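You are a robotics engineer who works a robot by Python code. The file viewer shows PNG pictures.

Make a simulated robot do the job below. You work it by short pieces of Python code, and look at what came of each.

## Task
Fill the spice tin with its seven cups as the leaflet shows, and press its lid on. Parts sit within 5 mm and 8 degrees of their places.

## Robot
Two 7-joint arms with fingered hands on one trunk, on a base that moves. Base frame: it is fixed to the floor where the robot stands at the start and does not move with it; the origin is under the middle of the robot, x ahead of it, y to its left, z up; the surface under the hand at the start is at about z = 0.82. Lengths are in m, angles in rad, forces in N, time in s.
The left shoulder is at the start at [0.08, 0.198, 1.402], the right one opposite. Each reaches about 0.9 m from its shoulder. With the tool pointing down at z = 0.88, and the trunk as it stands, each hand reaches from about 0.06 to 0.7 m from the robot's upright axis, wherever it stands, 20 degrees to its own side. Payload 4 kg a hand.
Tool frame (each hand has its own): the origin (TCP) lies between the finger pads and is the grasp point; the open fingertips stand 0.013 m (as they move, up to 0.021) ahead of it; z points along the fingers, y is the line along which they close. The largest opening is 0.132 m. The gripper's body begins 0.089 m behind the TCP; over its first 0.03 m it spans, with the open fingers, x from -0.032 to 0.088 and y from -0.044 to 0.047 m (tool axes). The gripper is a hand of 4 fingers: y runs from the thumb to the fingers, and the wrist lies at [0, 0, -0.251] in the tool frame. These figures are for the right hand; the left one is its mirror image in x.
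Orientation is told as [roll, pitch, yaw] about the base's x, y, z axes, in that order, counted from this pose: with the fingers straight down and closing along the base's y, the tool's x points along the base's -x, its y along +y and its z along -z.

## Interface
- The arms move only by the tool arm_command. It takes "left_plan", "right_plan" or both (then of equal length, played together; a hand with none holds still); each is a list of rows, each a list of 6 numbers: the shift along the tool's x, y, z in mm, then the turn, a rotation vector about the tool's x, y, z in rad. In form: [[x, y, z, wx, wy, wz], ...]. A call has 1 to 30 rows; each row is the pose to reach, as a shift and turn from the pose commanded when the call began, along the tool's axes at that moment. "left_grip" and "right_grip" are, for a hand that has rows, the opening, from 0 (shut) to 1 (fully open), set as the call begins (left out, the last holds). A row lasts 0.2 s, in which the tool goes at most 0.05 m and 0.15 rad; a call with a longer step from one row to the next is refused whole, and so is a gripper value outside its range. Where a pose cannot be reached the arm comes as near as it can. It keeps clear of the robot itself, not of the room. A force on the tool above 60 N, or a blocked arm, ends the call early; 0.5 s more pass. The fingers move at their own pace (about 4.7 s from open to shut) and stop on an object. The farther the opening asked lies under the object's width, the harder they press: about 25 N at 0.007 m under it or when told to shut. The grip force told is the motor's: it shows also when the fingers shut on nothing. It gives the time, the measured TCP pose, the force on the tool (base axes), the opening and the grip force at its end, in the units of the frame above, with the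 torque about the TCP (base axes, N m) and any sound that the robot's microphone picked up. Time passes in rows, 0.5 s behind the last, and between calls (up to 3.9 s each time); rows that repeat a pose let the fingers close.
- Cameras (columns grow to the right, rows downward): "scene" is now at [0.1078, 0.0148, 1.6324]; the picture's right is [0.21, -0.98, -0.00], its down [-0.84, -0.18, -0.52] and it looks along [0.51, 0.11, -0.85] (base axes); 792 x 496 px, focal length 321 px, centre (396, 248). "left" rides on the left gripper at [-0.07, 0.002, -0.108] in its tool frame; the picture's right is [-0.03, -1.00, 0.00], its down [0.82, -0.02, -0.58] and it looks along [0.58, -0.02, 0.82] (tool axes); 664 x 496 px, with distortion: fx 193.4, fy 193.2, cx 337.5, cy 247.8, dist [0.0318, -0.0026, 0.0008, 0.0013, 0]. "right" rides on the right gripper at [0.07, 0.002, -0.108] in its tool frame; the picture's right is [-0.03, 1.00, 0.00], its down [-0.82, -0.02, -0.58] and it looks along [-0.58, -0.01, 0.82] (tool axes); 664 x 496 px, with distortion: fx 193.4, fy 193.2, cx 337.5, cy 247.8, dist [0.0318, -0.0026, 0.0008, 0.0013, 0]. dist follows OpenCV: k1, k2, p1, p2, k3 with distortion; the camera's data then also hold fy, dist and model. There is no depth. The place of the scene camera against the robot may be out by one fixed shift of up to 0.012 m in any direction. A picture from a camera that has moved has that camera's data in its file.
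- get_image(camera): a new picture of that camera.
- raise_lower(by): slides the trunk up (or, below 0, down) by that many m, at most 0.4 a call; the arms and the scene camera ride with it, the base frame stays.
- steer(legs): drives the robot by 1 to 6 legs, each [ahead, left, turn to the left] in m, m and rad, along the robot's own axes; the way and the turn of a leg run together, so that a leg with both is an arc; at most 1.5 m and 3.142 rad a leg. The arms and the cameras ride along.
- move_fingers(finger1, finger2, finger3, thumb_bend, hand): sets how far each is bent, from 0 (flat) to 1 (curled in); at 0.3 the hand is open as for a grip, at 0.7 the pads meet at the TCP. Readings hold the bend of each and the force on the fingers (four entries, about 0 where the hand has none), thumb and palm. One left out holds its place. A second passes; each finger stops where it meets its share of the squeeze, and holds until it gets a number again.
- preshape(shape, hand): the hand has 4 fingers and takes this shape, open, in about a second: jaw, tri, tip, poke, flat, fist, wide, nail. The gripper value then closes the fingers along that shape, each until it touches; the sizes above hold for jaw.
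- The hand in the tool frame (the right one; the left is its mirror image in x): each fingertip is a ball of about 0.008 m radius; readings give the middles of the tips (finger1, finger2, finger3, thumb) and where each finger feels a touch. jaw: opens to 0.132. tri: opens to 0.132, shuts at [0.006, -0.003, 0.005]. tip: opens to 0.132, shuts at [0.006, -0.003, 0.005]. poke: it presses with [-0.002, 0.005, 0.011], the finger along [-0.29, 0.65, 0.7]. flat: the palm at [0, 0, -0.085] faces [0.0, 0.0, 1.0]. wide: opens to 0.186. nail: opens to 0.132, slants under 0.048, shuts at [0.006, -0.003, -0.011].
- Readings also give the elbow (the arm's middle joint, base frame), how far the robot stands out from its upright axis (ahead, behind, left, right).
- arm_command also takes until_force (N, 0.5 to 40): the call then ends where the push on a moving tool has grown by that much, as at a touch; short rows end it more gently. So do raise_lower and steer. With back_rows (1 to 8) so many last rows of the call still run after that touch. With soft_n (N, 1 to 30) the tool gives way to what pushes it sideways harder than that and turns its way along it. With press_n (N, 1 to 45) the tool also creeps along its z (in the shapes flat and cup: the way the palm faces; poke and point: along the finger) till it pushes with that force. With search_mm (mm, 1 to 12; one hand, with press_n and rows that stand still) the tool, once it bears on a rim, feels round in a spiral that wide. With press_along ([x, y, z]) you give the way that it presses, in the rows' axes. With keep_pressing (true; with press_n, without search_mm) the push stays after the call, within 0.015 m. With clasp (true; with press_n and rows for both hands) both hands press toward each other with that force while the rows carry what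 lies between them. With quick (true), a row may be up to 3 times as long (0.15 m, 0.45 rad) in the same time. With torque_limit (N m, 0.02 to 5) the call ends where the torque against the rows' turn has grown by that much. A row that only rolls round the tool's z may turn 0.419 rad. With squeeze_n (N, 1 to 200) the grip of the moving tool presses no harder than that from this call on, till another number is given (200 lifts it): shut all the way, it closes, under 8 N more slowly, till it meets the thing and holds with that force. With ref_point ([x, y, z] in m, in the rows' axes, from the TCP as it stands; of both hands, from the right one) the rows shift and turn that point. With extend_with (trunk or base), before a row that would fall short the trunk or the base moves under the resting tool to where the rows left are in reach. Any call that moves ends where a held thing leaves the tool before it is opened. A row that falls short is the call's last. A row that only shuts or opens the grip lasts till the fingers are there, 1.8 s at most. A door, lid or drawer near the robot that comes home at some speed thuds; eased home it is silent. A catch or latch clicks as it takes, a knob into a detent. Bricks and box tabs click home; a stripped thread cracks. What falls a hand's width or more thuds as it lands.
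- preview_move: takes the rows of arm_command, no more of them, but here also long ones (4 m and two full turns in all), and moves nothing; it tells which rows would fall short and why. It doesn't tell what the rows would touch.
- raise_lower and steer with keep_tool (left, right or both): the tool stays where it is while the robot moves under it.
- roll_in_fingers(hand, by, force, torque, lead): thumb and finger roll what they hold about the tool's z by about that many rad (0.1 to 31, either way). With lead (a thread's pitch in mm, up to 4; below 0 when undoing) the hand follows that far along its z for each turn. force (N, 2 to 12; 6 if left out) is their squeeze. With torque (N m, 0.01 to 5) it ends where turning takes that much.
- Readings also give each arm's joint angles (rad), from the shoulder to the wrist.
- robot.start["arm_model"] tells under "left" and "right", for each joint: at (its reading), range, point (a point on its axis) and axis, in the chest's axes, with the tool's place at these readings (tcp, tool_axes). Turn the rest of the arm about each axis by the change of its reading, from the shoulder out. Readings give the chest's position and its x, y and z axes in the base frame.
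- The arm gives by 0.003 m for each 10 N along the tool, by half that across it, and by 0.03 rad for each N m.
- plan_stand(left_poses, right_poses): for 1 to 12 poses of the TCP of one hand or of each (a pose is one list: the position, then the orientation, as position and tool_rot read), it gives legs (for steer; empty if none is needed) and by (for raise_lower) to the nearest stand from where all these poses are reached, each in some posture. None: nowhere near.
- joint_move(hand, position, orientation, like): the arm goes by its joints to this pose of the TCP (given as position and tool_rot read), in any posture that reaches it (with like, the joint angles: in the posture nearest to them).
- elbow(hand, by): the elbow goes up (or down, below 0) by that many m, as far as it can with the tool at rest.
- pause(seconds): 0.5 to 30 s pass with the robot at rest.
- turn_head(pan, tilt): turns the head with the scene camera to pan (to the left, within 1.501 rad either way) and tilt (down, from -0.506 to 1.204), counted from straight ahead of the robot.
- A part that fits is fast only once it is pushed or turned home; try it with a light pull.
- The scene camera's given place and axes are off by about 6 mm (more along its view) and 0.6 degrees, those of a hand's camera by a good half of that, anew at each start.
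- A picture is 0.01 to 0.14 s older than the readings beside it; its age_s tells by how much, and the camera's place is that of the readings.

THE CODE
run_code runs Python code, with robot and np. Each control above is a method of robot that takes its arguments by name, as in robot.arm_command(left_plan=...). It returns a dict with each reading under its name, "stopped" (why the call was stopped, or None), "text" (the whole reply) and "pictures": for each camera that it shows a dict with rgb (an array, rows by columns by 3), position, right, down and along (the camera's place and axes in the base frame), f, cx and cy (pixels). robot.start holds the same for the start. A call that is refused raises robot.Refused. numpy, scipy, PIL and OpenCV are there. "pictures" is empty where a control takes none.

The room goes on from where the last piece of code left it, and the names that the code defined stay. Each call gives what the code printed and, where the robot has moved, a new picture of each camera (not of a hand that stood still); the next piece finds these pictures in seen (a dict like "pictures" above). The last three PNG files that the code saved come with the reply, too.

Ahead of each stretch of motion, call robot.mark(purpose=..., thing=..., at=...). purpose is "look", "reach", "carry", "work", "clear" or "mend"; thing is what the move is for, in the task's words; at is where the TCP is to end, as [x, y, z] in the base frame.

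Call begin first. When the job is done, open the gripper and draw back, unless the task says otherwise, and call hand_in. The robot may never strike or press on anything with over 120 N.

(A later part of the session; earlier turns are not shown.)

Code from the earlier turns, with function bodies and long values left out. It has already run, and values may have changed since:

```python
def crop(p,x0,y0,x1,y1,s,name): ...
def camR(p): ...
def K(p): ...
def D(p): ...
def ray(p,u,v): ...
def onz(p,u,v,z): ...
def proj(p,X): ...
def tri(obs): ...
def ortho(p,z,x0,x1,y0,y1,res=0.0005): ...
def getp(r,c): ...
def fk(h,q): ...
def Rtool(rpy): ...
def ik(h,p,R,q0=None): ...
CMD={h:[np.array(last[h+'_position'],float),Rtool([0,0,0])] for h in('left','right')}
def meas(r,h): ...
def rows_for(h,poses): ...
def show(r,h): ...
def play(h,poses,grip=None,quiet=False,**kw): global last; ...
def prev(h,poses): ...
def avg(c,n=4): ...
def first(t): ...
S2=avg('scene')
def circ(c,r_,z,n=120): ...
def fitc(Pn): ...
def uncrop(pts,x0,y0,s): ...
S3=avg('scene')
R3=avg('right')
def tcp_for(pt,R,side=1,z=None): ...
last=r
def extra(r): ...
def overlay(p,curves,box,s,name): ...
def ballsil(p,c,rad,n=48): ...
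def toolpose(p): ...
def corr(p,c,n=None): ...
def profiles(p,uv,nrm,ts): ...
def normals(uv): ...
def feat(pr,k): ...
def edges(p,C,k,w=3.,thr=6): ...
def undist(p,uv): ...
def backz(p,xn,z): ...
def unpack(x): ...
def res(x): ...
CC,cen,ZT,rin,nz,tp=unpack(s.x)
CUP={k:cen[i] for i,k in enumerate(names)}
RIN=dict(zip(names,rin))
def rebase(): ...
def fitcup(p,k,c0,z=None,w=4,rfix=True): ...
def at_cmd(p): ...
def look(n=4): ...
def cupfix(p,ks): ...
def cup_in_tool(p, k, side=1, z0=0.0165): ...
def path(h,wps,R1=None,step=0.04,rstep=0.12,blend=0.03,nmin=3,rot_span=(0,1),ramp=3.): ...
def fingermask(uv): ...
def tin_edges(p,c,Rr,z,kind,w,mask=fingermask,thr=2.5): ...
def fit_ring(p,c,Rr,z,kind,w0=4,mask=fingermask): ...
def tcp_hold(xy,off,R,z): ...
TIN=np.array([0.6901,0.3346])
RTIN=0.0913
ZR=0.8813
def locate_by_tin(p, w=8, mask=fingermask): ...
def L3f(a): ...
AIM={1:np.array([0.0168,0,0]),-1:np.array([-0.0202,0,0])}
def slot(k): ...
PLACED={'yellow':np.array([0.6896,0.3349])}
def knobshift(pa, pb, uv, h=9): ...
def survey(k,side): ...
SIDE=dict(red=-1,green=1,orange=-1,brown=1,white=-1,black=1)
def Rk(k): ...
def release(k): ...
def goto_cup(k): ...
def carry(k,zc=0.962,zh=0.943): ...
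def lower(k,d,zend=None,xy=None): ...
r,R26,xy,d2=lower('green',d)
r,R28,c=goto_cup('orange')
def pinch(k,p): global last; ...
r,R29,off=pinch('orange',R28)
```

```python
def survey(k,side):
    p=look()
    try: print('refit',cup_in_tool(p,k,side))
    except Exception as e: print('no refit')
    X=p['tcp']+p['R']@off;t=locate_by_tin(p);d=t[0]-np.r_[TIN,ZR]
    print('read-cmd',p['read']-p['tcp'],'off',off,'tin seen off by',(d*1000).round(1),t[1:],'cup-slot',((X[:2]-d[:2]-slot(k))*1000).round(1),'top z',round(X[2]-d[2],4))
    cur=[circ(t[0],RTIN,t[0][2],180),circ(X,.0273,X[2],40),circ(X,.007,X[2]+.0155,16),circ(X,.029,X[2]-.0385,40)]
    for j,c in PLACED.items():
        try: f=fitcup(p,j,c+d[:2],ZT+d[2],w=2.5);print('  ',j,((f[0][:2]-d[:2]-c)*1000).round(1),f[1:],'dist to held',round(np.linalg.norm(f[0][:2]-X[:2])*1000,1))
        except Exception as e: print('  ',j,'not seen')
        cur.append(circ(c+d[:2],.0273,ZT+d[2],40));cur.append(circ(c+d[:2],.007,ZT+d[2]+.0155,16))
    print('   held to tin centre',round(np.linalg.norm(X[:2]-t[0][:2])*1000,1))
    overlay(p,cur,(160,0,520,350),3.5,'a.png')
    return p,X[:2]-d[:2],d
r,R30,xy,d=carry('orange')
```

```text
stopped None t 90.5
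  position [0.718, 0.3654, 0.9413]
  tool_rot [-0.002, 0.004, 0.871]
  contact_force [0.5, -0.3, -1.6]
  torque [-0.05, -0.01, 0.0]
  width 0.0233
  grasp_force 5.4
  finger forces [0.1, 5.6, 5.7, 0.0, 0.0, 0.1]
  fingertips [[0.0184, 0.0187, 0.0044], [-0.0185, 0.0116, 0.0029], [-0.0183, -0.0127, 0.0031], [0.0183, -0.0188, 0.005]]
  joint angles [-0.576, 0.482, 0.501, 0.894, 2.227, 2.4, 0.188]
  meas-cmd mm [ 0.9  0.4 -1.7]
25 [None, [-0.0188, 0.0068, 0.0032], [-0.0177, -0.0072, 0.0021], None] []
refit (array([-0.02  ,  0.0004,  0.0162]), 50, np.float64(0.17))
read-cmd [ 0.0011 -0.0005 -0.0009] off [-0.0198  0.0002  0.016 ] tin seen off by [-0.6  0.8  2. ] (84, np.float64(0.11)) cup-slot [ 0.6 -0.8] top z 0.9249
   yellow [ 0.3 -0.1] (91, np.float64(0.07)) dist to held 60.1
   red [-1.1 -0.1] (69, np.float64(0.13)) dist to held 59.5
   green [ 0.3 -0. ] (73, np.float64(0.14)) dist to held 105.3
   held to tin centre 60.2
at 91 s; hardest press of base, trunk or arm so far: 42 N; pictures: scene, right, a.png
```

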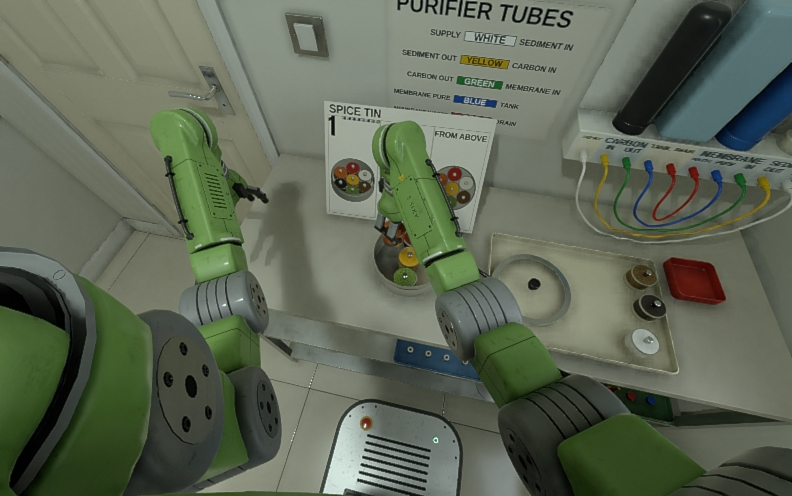

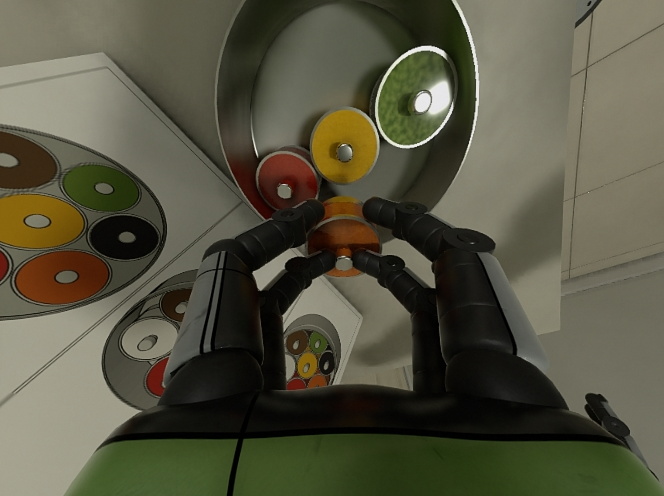

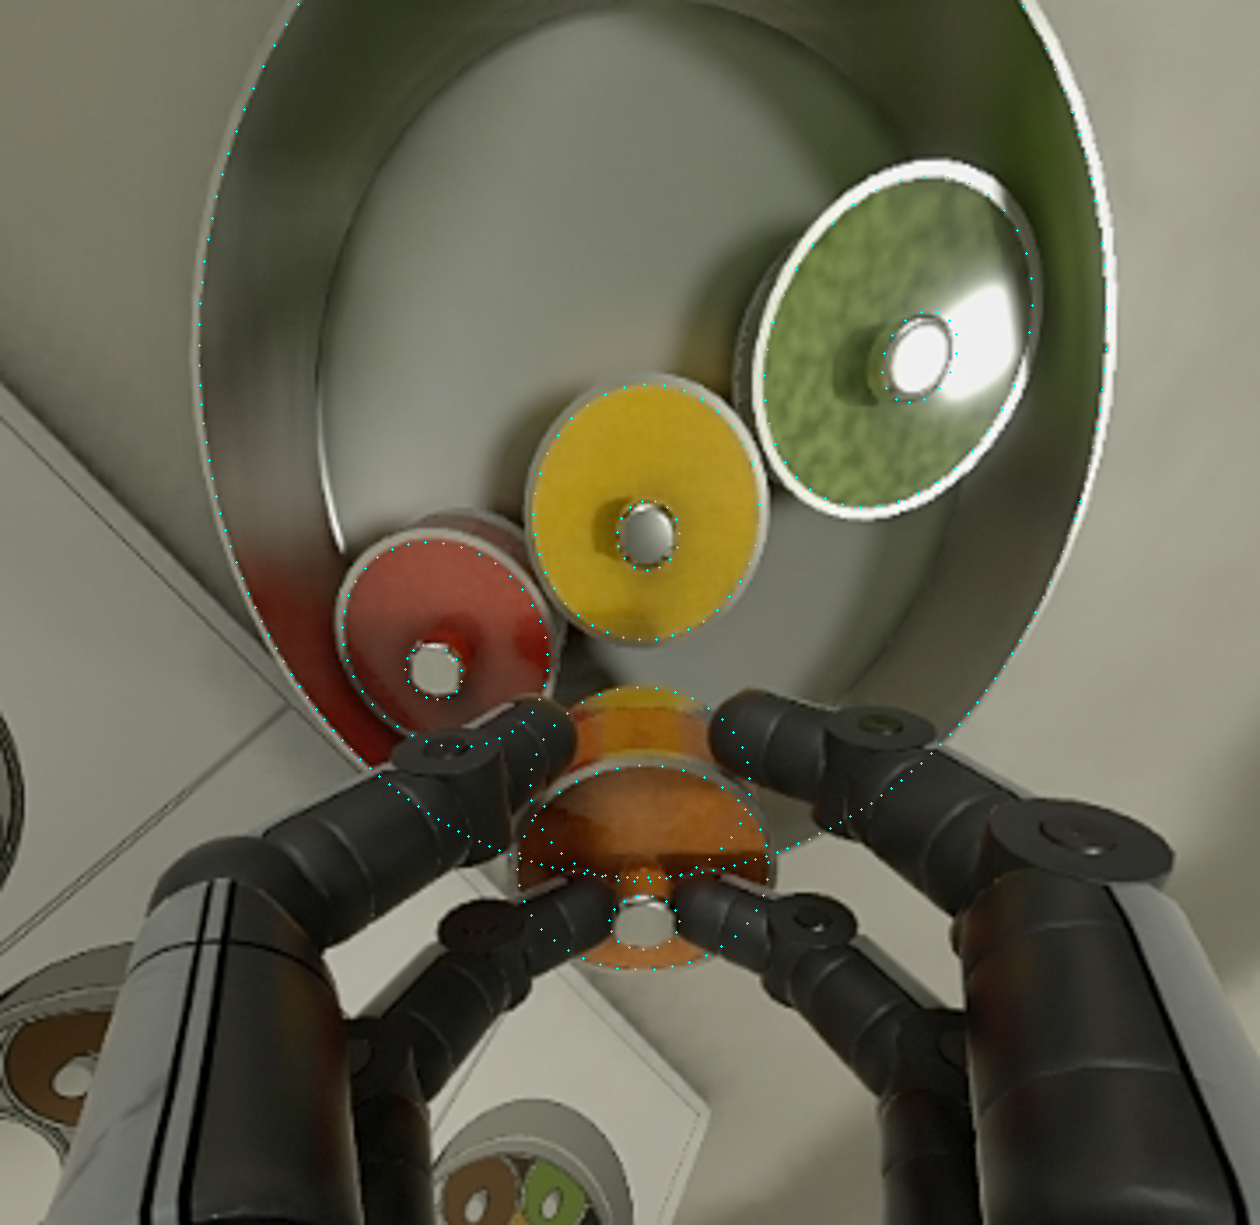

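```python
def refresh(p,d,ks):
    for j in ks: PLACED[j]=fitcup(p,j,PLACED[j]+d[:2],ZT+d[2],w=2.5)[0][:2]-d[:2]
    for j,c in PLACED.items(): print('  ',j,'radius',round(np.linalg.norm(c-TIN)*1000,1),'angle',round(np.degrees(np.arctan2(*(c-TIN)[::-1])),1))
refresh(R30,d,list(PLACED))
SP=0.0606;off=np.array([-0.0199,0.0003,0.0161])
r,R31,xy,d2=lower('orange',d,zend=0.9205+d[2])
```

```text
yellow radius 0.3 angle 128.4
   red radius 60.0 angle -11.2
   green radius 60.9 angle 169.0
stopped None t 91.9
  position [0.7182, 0.3666, 0.9211]
  tool_rot [-0.002, 0.004, 0.871]
  contact_force [-0.3, 0.0, -1.1]
  torque [-0.03, 0.03, 0.02]
  width 0.0233
  grasp_force 5.4
  finger forces [0.1, 5.7, 5.7, 0.1, 0.0, 0.0]
  fingertips [[0.0184, 0.0187, 0.0044], [-0.0185, 0.0116, 0.0029], [-0.0183, -0.0127, 0.0031], [0.0183, -0.0188, 0.005]]
  joint angles [-0.578, 0.494, 0.44, 0.899, 2.283, 2.318, 0.244]
  meas-cmd mm [ 1.6  0.8 -1.4]
5 [None, [-0.019, 0.0068, 0.0029], [-0.019, -0.007, 0.0028], None]
refit (array([-0.0199,  0.0003,  0.0159]), 51, np.float64(0.15))
read-cmd [ 0.0033 -0.0002 -0.0016] off [-0.0199  0.0003  0.0161] tin seen off by [-1.2  1.   2.4] (77, np.float64(0.09)) cup-slot [ 0.6 -0.3] top z 0.9039
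   yellow [0. 0.] (86, np.float64(0.12)) dist to held 60.7
   red [0. 0.] (63, np.float64(0.12)) dist to held 60.1
   green [0.1 0. ] (73, np.float64(0.09)) dist to held 105.5
   held to tin centre 60.8
at 92 s; hardest press of base, trunk or arm so far: 42 N; pictures: scene, right, a.png
```

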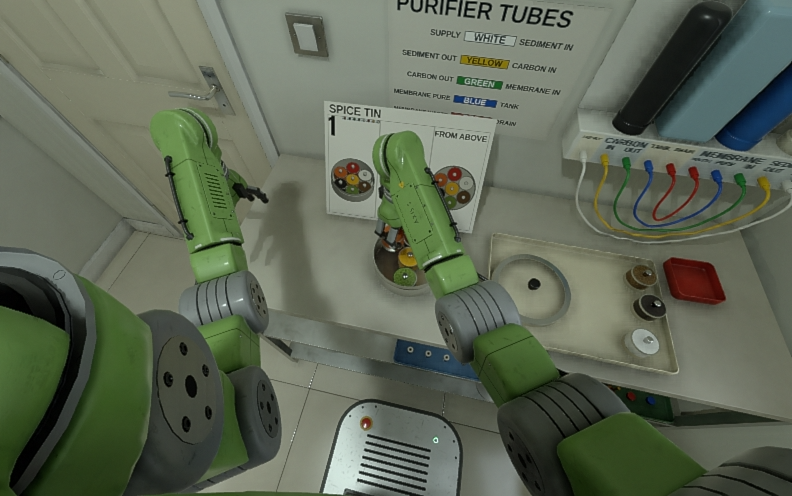

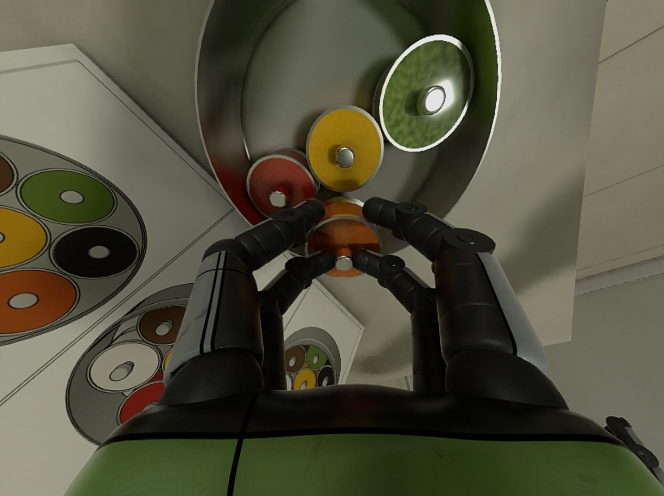

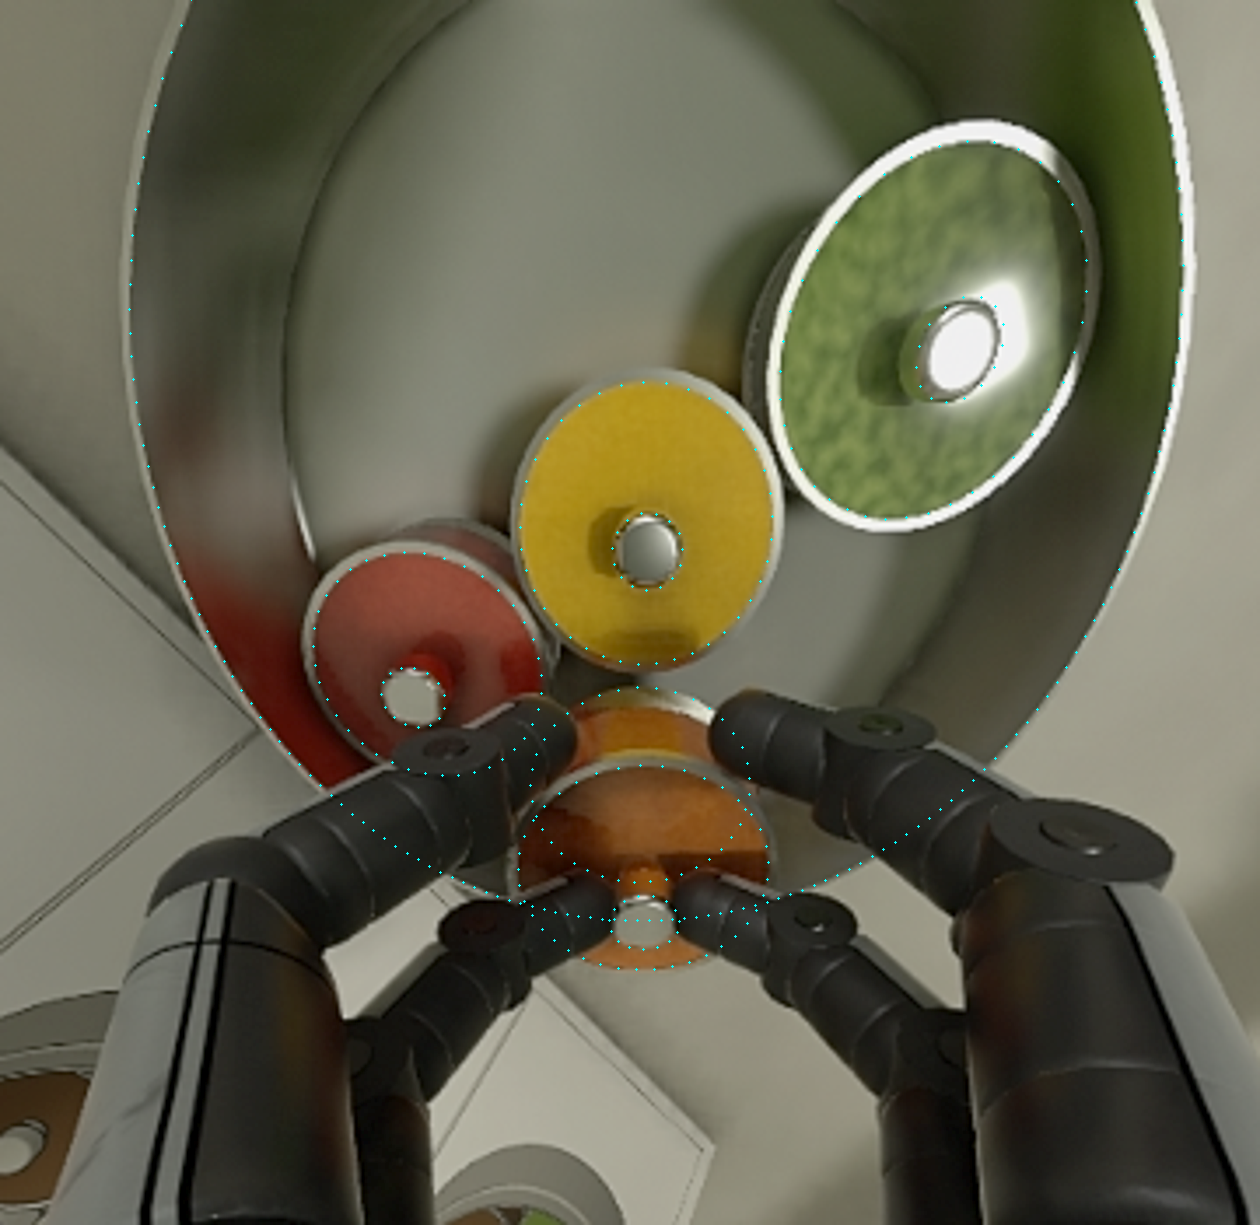

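```python
r,R32,xy,d3=lower('orange',(d+d2)/2,zend=ZT+0.0166+d2[2])
```

```text
stopped None t 94.3
  position [0.7175, 0.3667, 0.8785]
  tool_rot [-0.001, 0.005, 0.87]
  contact_force [-0.3, 0.8, -0.8]
  torque [-0.01, 0.03, 0.0]
  width 0.0232
  grasp_force 6.0
  finger forces [0.1, 5.8, 5.7, 0.0, 0.0, 0.0]
  fingertips [[0.0184, 0.0187, 0.0044], [-0.0185, 0.0116, 0.0029], [-0.0183, -0.0127, 0.0031], [0.0183, -0.0188, 0.005]]
  joint angles [-0.579, 0.515, 0.33, 0.887, 2.388, 2.154, 0.353]
  meas-cmd mm [ 1.2  0.8 -2. ]
10 [None, [-0.0191, 0.0077, 0.0032], [-0.0181, -0.0072, 0.0033], None]
refit (array([-0.0199,  0.0003,  0.0161]), 42, np.float64(0.14))
read-cmd [ 0.0007 -0.0001 -0.0018] off [-0.0199  0.0003  0.0161] tin seen off by [-0.1  0.6  3. ] (57, np.float64(0.06)) cup-slot [-0.9  0.2] top z 0.8613
   yellow [ 0. -0.] (83, np.float64(0.07)) dist to held 60.1
   red [0.1 0.2] (49, np.float64(0.08)) dist to held 60.9
   green [ 0.2 -0.2] (71, np.float64(0.1)) dist to held 104.3
   held to tin centre 60.1
at 94 s; hardest press of base, trunk or arm so far: 42 N; pictures: scene, right, a.png
```

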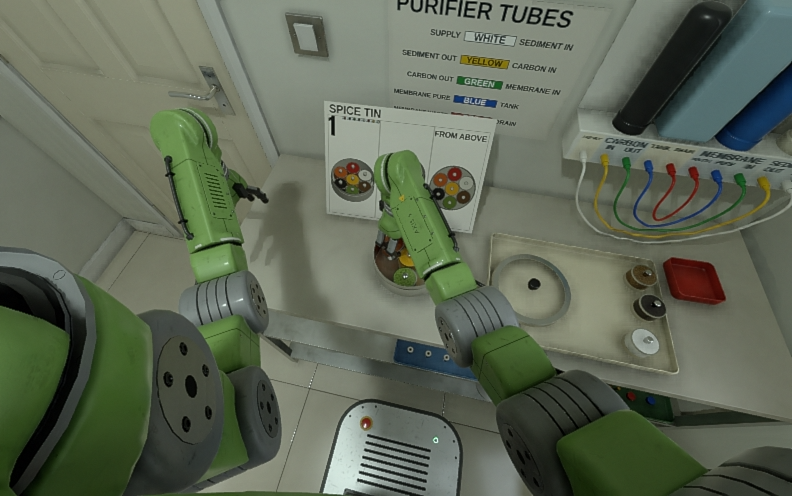

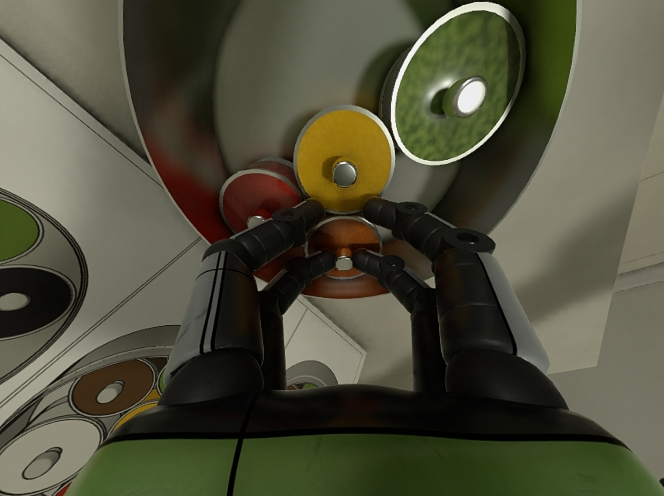

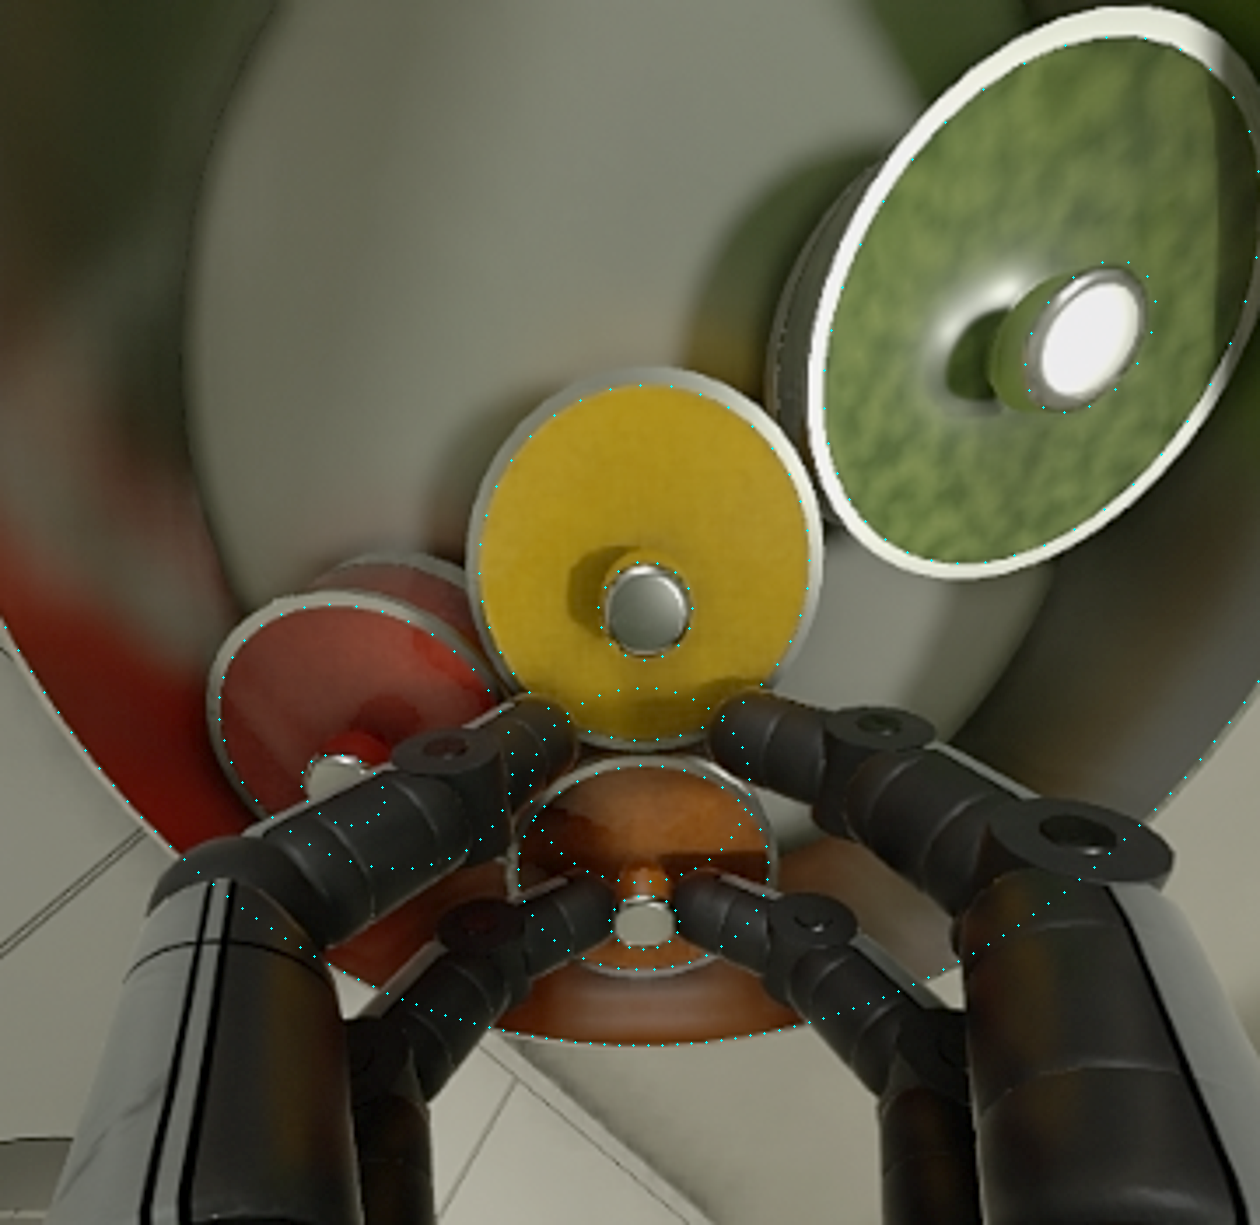

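```python
PLACED['orange']=xy
R33=release('orange')
assert abs(last['right_fingertips'][1][1])>0.0165 and abs(last['right_fingertips'][2][1])>0.0165
r,R34,c=goto_cup('brown')
```

```text
None 0.0223 [0.0, 1.2, 1.0, 0.1, 0.1, 0.0] [[0.0184, 0.0187, 0.0044], [-0.0183, 0.0125, 0.0026], [-0.017, -0.0137, 0.004], [0.0183, -0.0188, 0.005]]
Traceback (most recent call last):
  File "code49", line 3, in <module>
    R33=release('orange')
  File "code40", line 8, in release
    assert max(r['right_finger forces'])<0.5 and r['right_width']>0.019
           ^^^^^^^^^^^^^^^^^^^^^^^^^^^^^^^^^^^^^^^^^^^^^^^^^^^^^^^^^^^^
AssertionError
at 95 s; hardest press of base, trunk or arm so far: 42 N; pictures: scene
```

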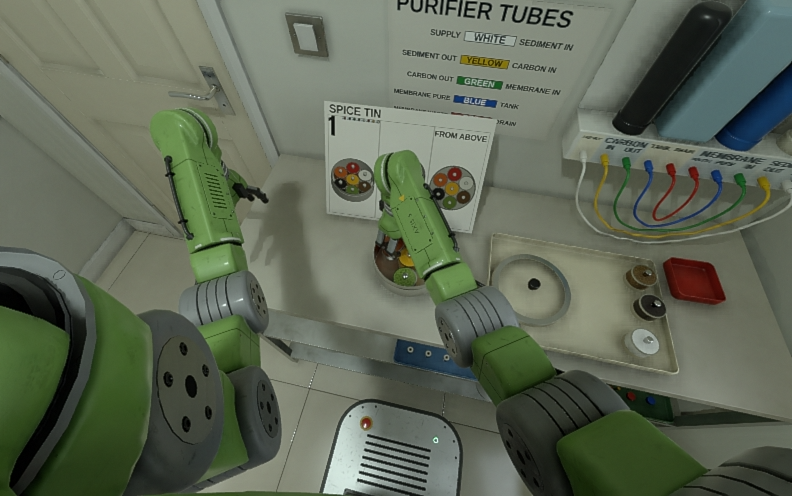

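```python
print(last['right_bend'])
r=last=robot.move_fingers(finger2=0.63,finger3=0.63,hand='right');show(r,'right');print(r['right_bend'])
R33,xy,d3=survey('orange',-1)
```

```text
[0.63, 0.67, 0.67, 0.63]
stopped None t 96.0
  position [0.7176, 0.3669, 0.8789]
  tool_rot [-0.002, 0.006, 0.871]
  contact_force [0.9, 0.1, 0.7]
  torque [0.0, -0.02, 0.0]
  width 0.0225
  grasp_force 0.0
  finger forces [0.1, 0.3, 0.0, 0.0, 0.0, 0.0]
  fingertips [[0.0184, 0.0187, 0.0044], [-0.018, 0.0203, 0.0051], [-0.0184, -0.0191, 0.0057], [0.0178, -0.0175, 0.0051]]
  joint angles [-0.579, 0.515, 0.33, 0.89, 2.389, 2.154, 0.353]
[0.63, 0.63, 0.63, 0.63]
refit (array([-0.0198,  0.0003,  0.017 ]), 48, np.float64(0.11))
read-cmd [ 0.0008  0.     -0.0015] off [-0.0199  0.0003  0.0161] tin seen off by [-0.2  0.6  2.6] (57, np.float64(0.07)) cup-slot [-0.8  0.3] top z 0.8617
   yellow [-0.  -0.1] (83, np.float64(0.09)) dist to held 60.3
   red [0.1 0.1] (49, np.float64(0.07)) dist to held 61.0
   green [ 0.1 -0.2] (72, np.float64(0.1)) dist to held 104.5
   orange [-0.1 -0.6] (48, np.float64(0.17)) dist to held 0.7
   held to tin centre 60.3
at 96 s; hardest press of base, trunk or arm so far: 42 N; pictures: scene, a.png
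```

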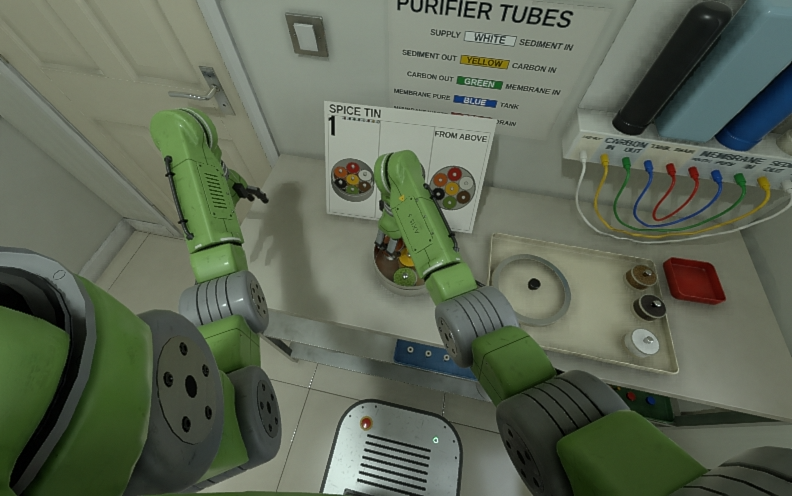

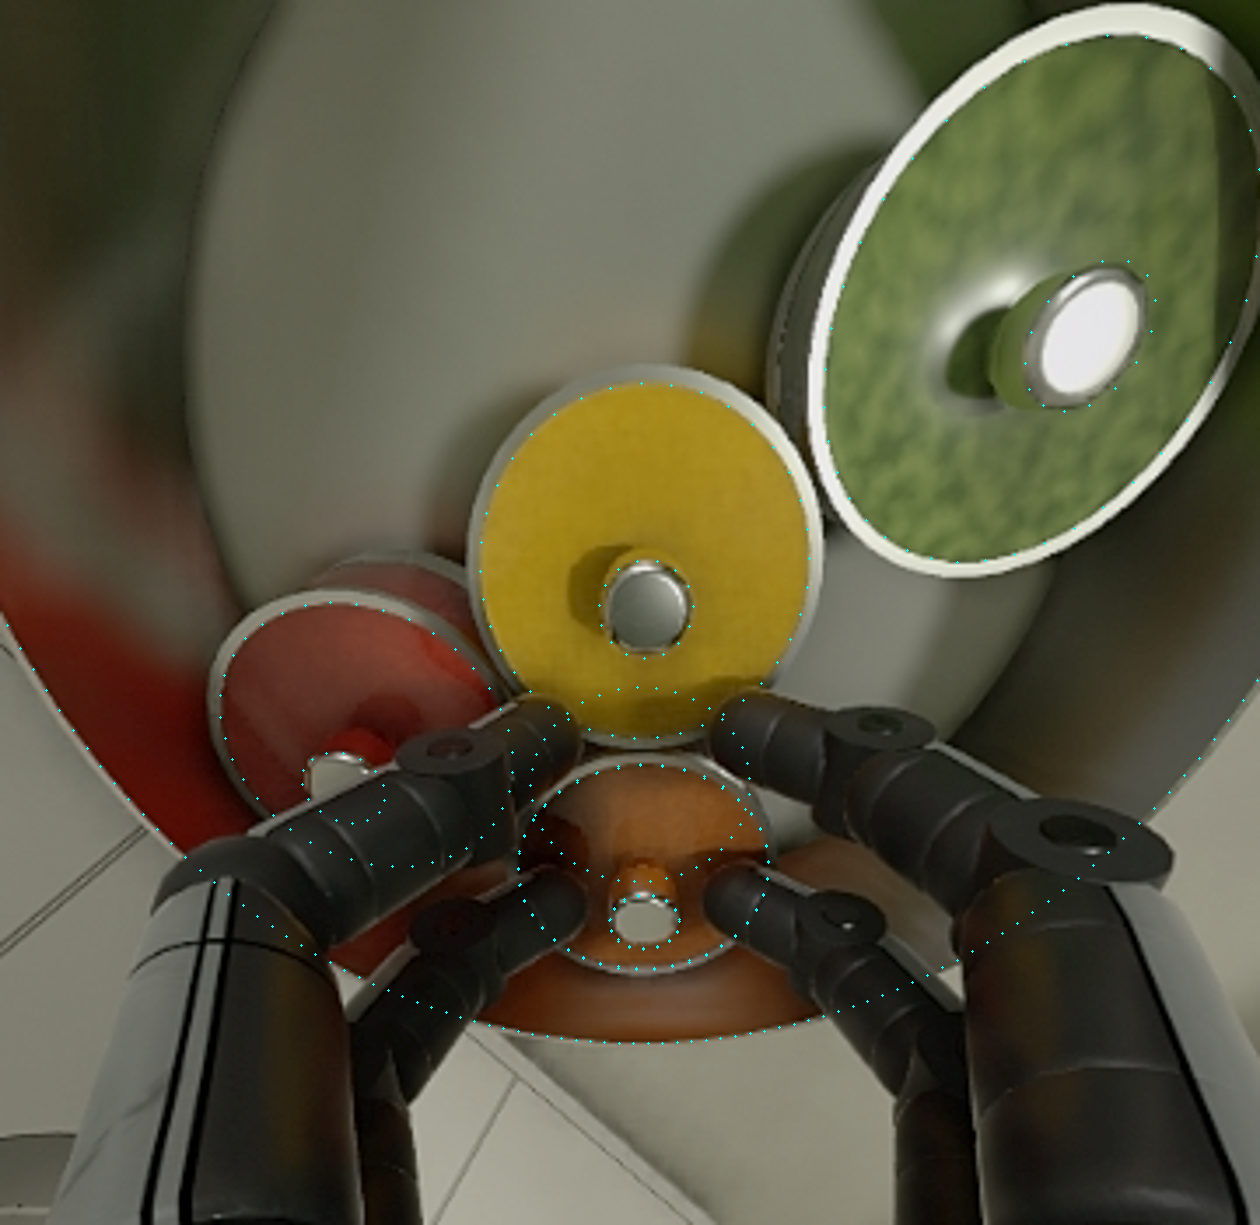

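```python
PLACED['orange']=xy
r,R34,c=goto_cup('brown')
```

```text
stopped None t 101.3
  position [0.6709, -0.234, 0.895]
  tool_rot [-0.002, 0.004, 0.871]
  contact_force [0.2, 0.3, 0.1]
  torque [-0.01, 0.04, 0.01]
  width 0.0221
  grasp_force 0.0
  finger forces [0.0, 0.0, 0.0, 0.1, 0.0, 0.0]
  fingertips [[0.0184, 0.0187, 0.0044], [-0.018, 0.0194, 0.0046], [-0.0184, -0.0191, 0.0057], [0.0178, -0.0175, 0.0051]]
  joint angles [0.534, 0.85, 0.192, 0.531, 2.525, 1.908, -0.625]
  meas-cmd mm [-0.9 -0.3 -2. ]
[]
[ 0.0005 -0.0009 -0.0017]
   brown [-1.2  3.7] 0.39 43 0.13
at 101 s; hardest press of base, trunk or arm so far: 42 N; pictures: scene, right, a.png, b.png
```

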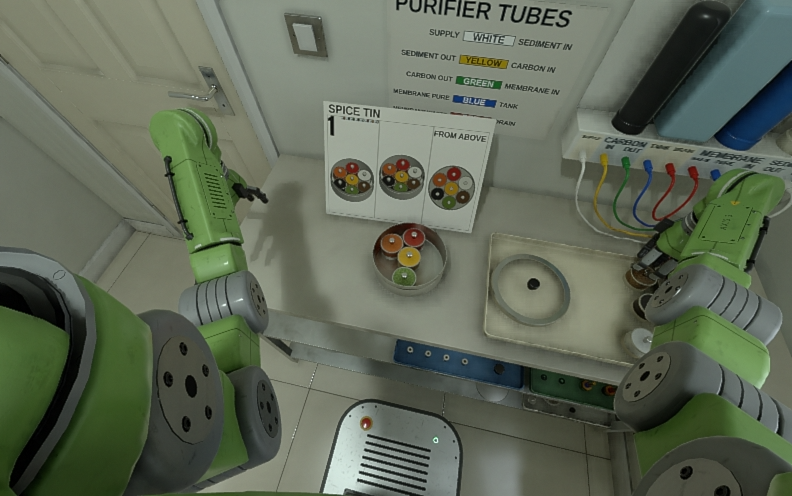

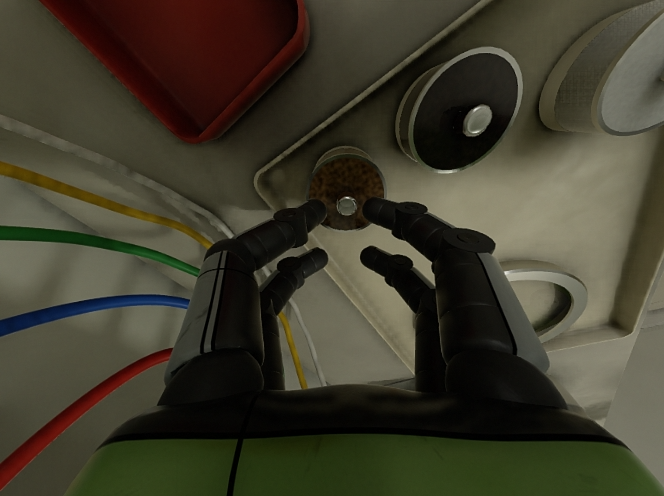

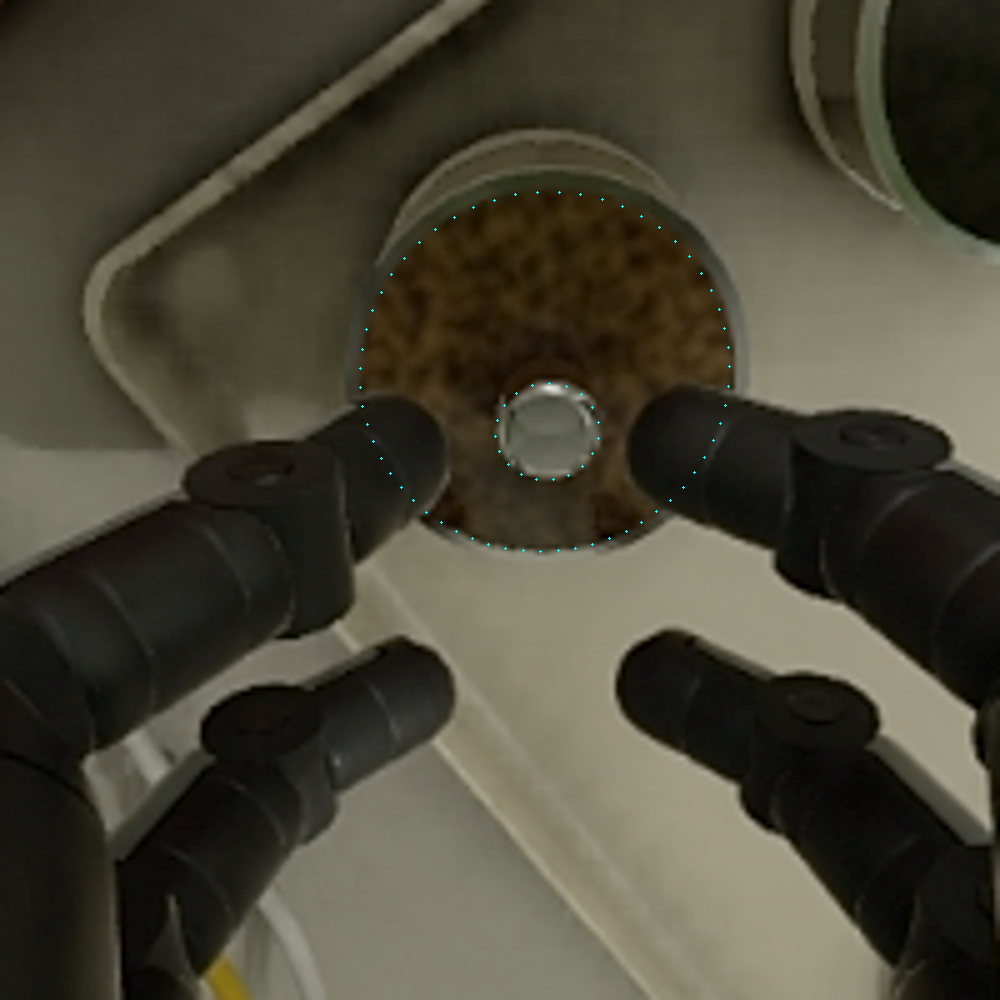

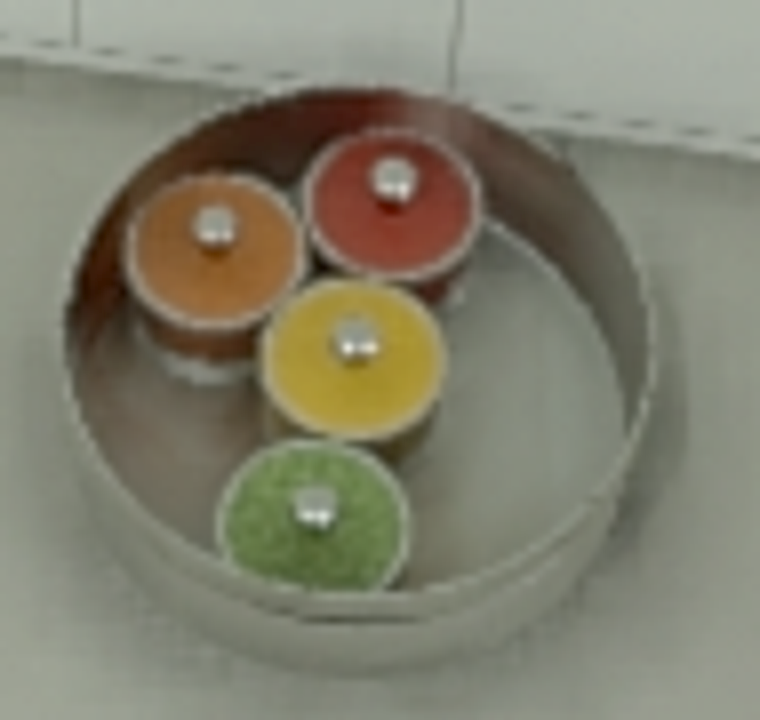

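```python
_feat=feat
def feat(pr,k):
    if k=='brown': return 200*(pr[...,0]-pr[...,1])/(pr[...,0]+pr[...,1]+10)
    return _feat(pr,k)
AIM[1]=np.array([0.0168,0.0009,0])
print(cup_in_tool(R34,'brown',1,0.035))
r,R35,off=pinch('brown',R34)
ff=r['right_finger forces'];assert not r['stopped'] and min(ff[0],ff[4])>6 and abs(off[0]-0.0168)<0.0015 and r['right_width']<0.009
r,R36,xy,d=carry('brown',zc=0.964,zh=0.945)
```

```text
(array([0.0151, 0.0029, 0.0349]), 63, np.float64(0.21))
cup seen [ 0.6599 -0.2436  0.8621] (63, np.float64(0.21))
None [0.0, 0.0, 0.0, 0.1, 0.0, 0.0] None
before closing (array([0.0186, 0.0012, 0.0173]), 56, np.float64(0.19))
None 0.0048 [7.0, 0.0, 0.1, 0.0, 7.0, 0.1] [[0.0193, 0.0083, 0.0049], None, None, [0.0191, -0.0047, 0.0054]] [[0.0185, 0.0139, 0.0055], [-0.0188, 0.0047, 0.0049], [-0.0184, -0.0075, 0.0045], [0.0172, -0.0115, 0.004]]
held (array([0.0186, 0.0017, 0.0168]), 64, np.float64(0.19))
Traceback (most recent call last):
  File "code52", line 9, in <module>
    ff=r['right_finger forces'];assert not r['stopped'] and min(ff[0],ff[4])>6 and abs(off[0]-0.0168)<0.0015 and r['right_width']<0.009
                                       ^^^^^^^^^^^^^^^^^^^^^^^^^^^^^^^^^^^^^^^^^^^^^^^^^^^^^^^^^^^^^^^^^^^^^^^^^^^^^^^^^^^^^^^^^^^^^^^^
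AssertionError
at 105 s; hardest press of base, trunk or arm so far: 42 N; pictures: scene, right, b.png
```

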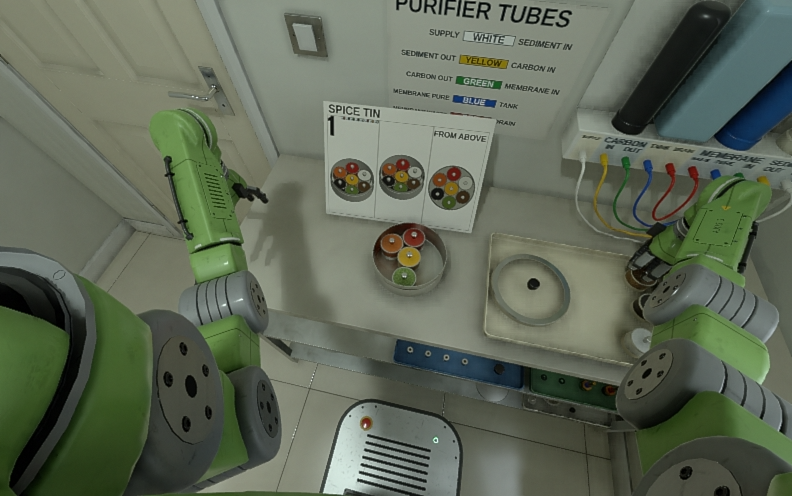

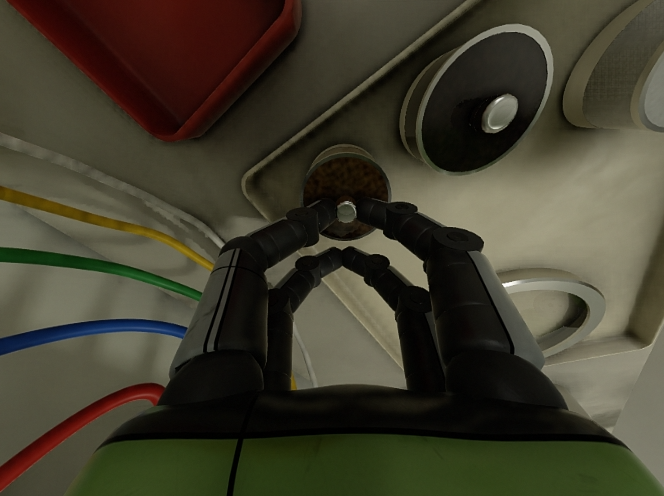

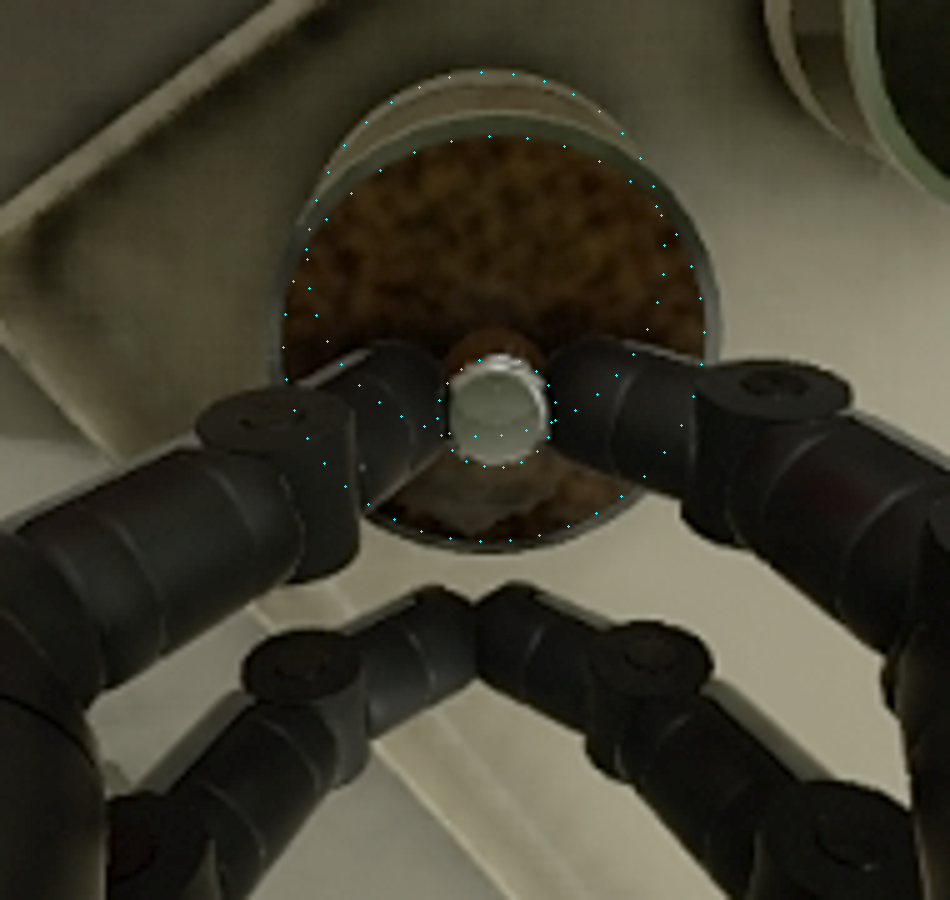

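```python
robot.mark(purpose='carry',thing='brown cup',at=L3f(tcp_hold(slot('brown'),off,Rk('brown'),0.879)))
p0=CMD['right'][0].copy()
r=play('right',[(p0+[0,0,d_],Rk('brown')) for d_ in(0.002,0.006,0.010)],quiet=True);print(r['stopped'],r['right_finger forces'],r.get('right_touch'))
o=cup_in_tool(look(),'brown',1);print(o)
assert not r['stopped'] and np.linalg.norm((o[0]-off)[:2])<0.0005
r,R36,xy,d=carry('brown',zc=0.964,zh=0.945)
```

```text
None [6.7, 0.0, 0.0, 0.1, 6.9, 0.0] [[0.0189, 0.0078, 0.0053], None, None, [0.0193, -0.0055, 0.0048]]
(array([0.0186, 0.0018, 0.0168]), 67, np.float64(0.19))
stopped None t 111.8
  position [0.6651, 0.3034, 0.9449]
  tool_rot [-0.002, 0.004, 0.871]
  contact_force [0.1, -0.6, -0.8]
  torque [0.02, 0.0, 0.02]
  width 0.0048
  grasp_force 8.2
  finger forces [6.8, 0.1, 0.0, 0.0, 6.8, 0.1]
  fingertips [[0.0185, 0.0139, 0.0055], [-0.0188, 0.0047, 0.0049], [-0.0184, -0.0075, 0.0045], [0.0172, -0.0115, 0.004]]
  joint angles [-0.499, 0.134, 0.738, 1.119, 2.035, 2.646, -0.084]
  meas-cmd mm [ 1.4  1.5 -0.1]
25 [[0.0194, 0.0081, 0.0057], None, None, [0.0187, -0.0056, 0.0055]] []
refit (array([0.0186, 0.0015, 0.0166]), 59, np.float64(0.19))
read-cmd [ 0.0011  0.0006 -0.0002] off [0.0186 0.0017 0.0168] tin seen off by [-0.4  0.3  0.6] (68, np.float64(0.1)) cup-slot [ 0.5 -0.3] top z 0.9277
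   yellow [-0.2 -0.4] (21, np.float64(0.16)) dist to held 60.2
   red [-0.3 -1.7] (18, np.float64(0.25)) dist to held 103.1
   green [ 0.4 -0.2] (15, np.float64(0.22)) dist to held 61.0
   orange [-0.4 -1.4] (38, np.float64(0.27)) dist to held 119.6
   held to tin centre 60.6
at 112 s; hardest press of base, trunk or arm so far: 42 N; pictures: scene, right, a.png
```

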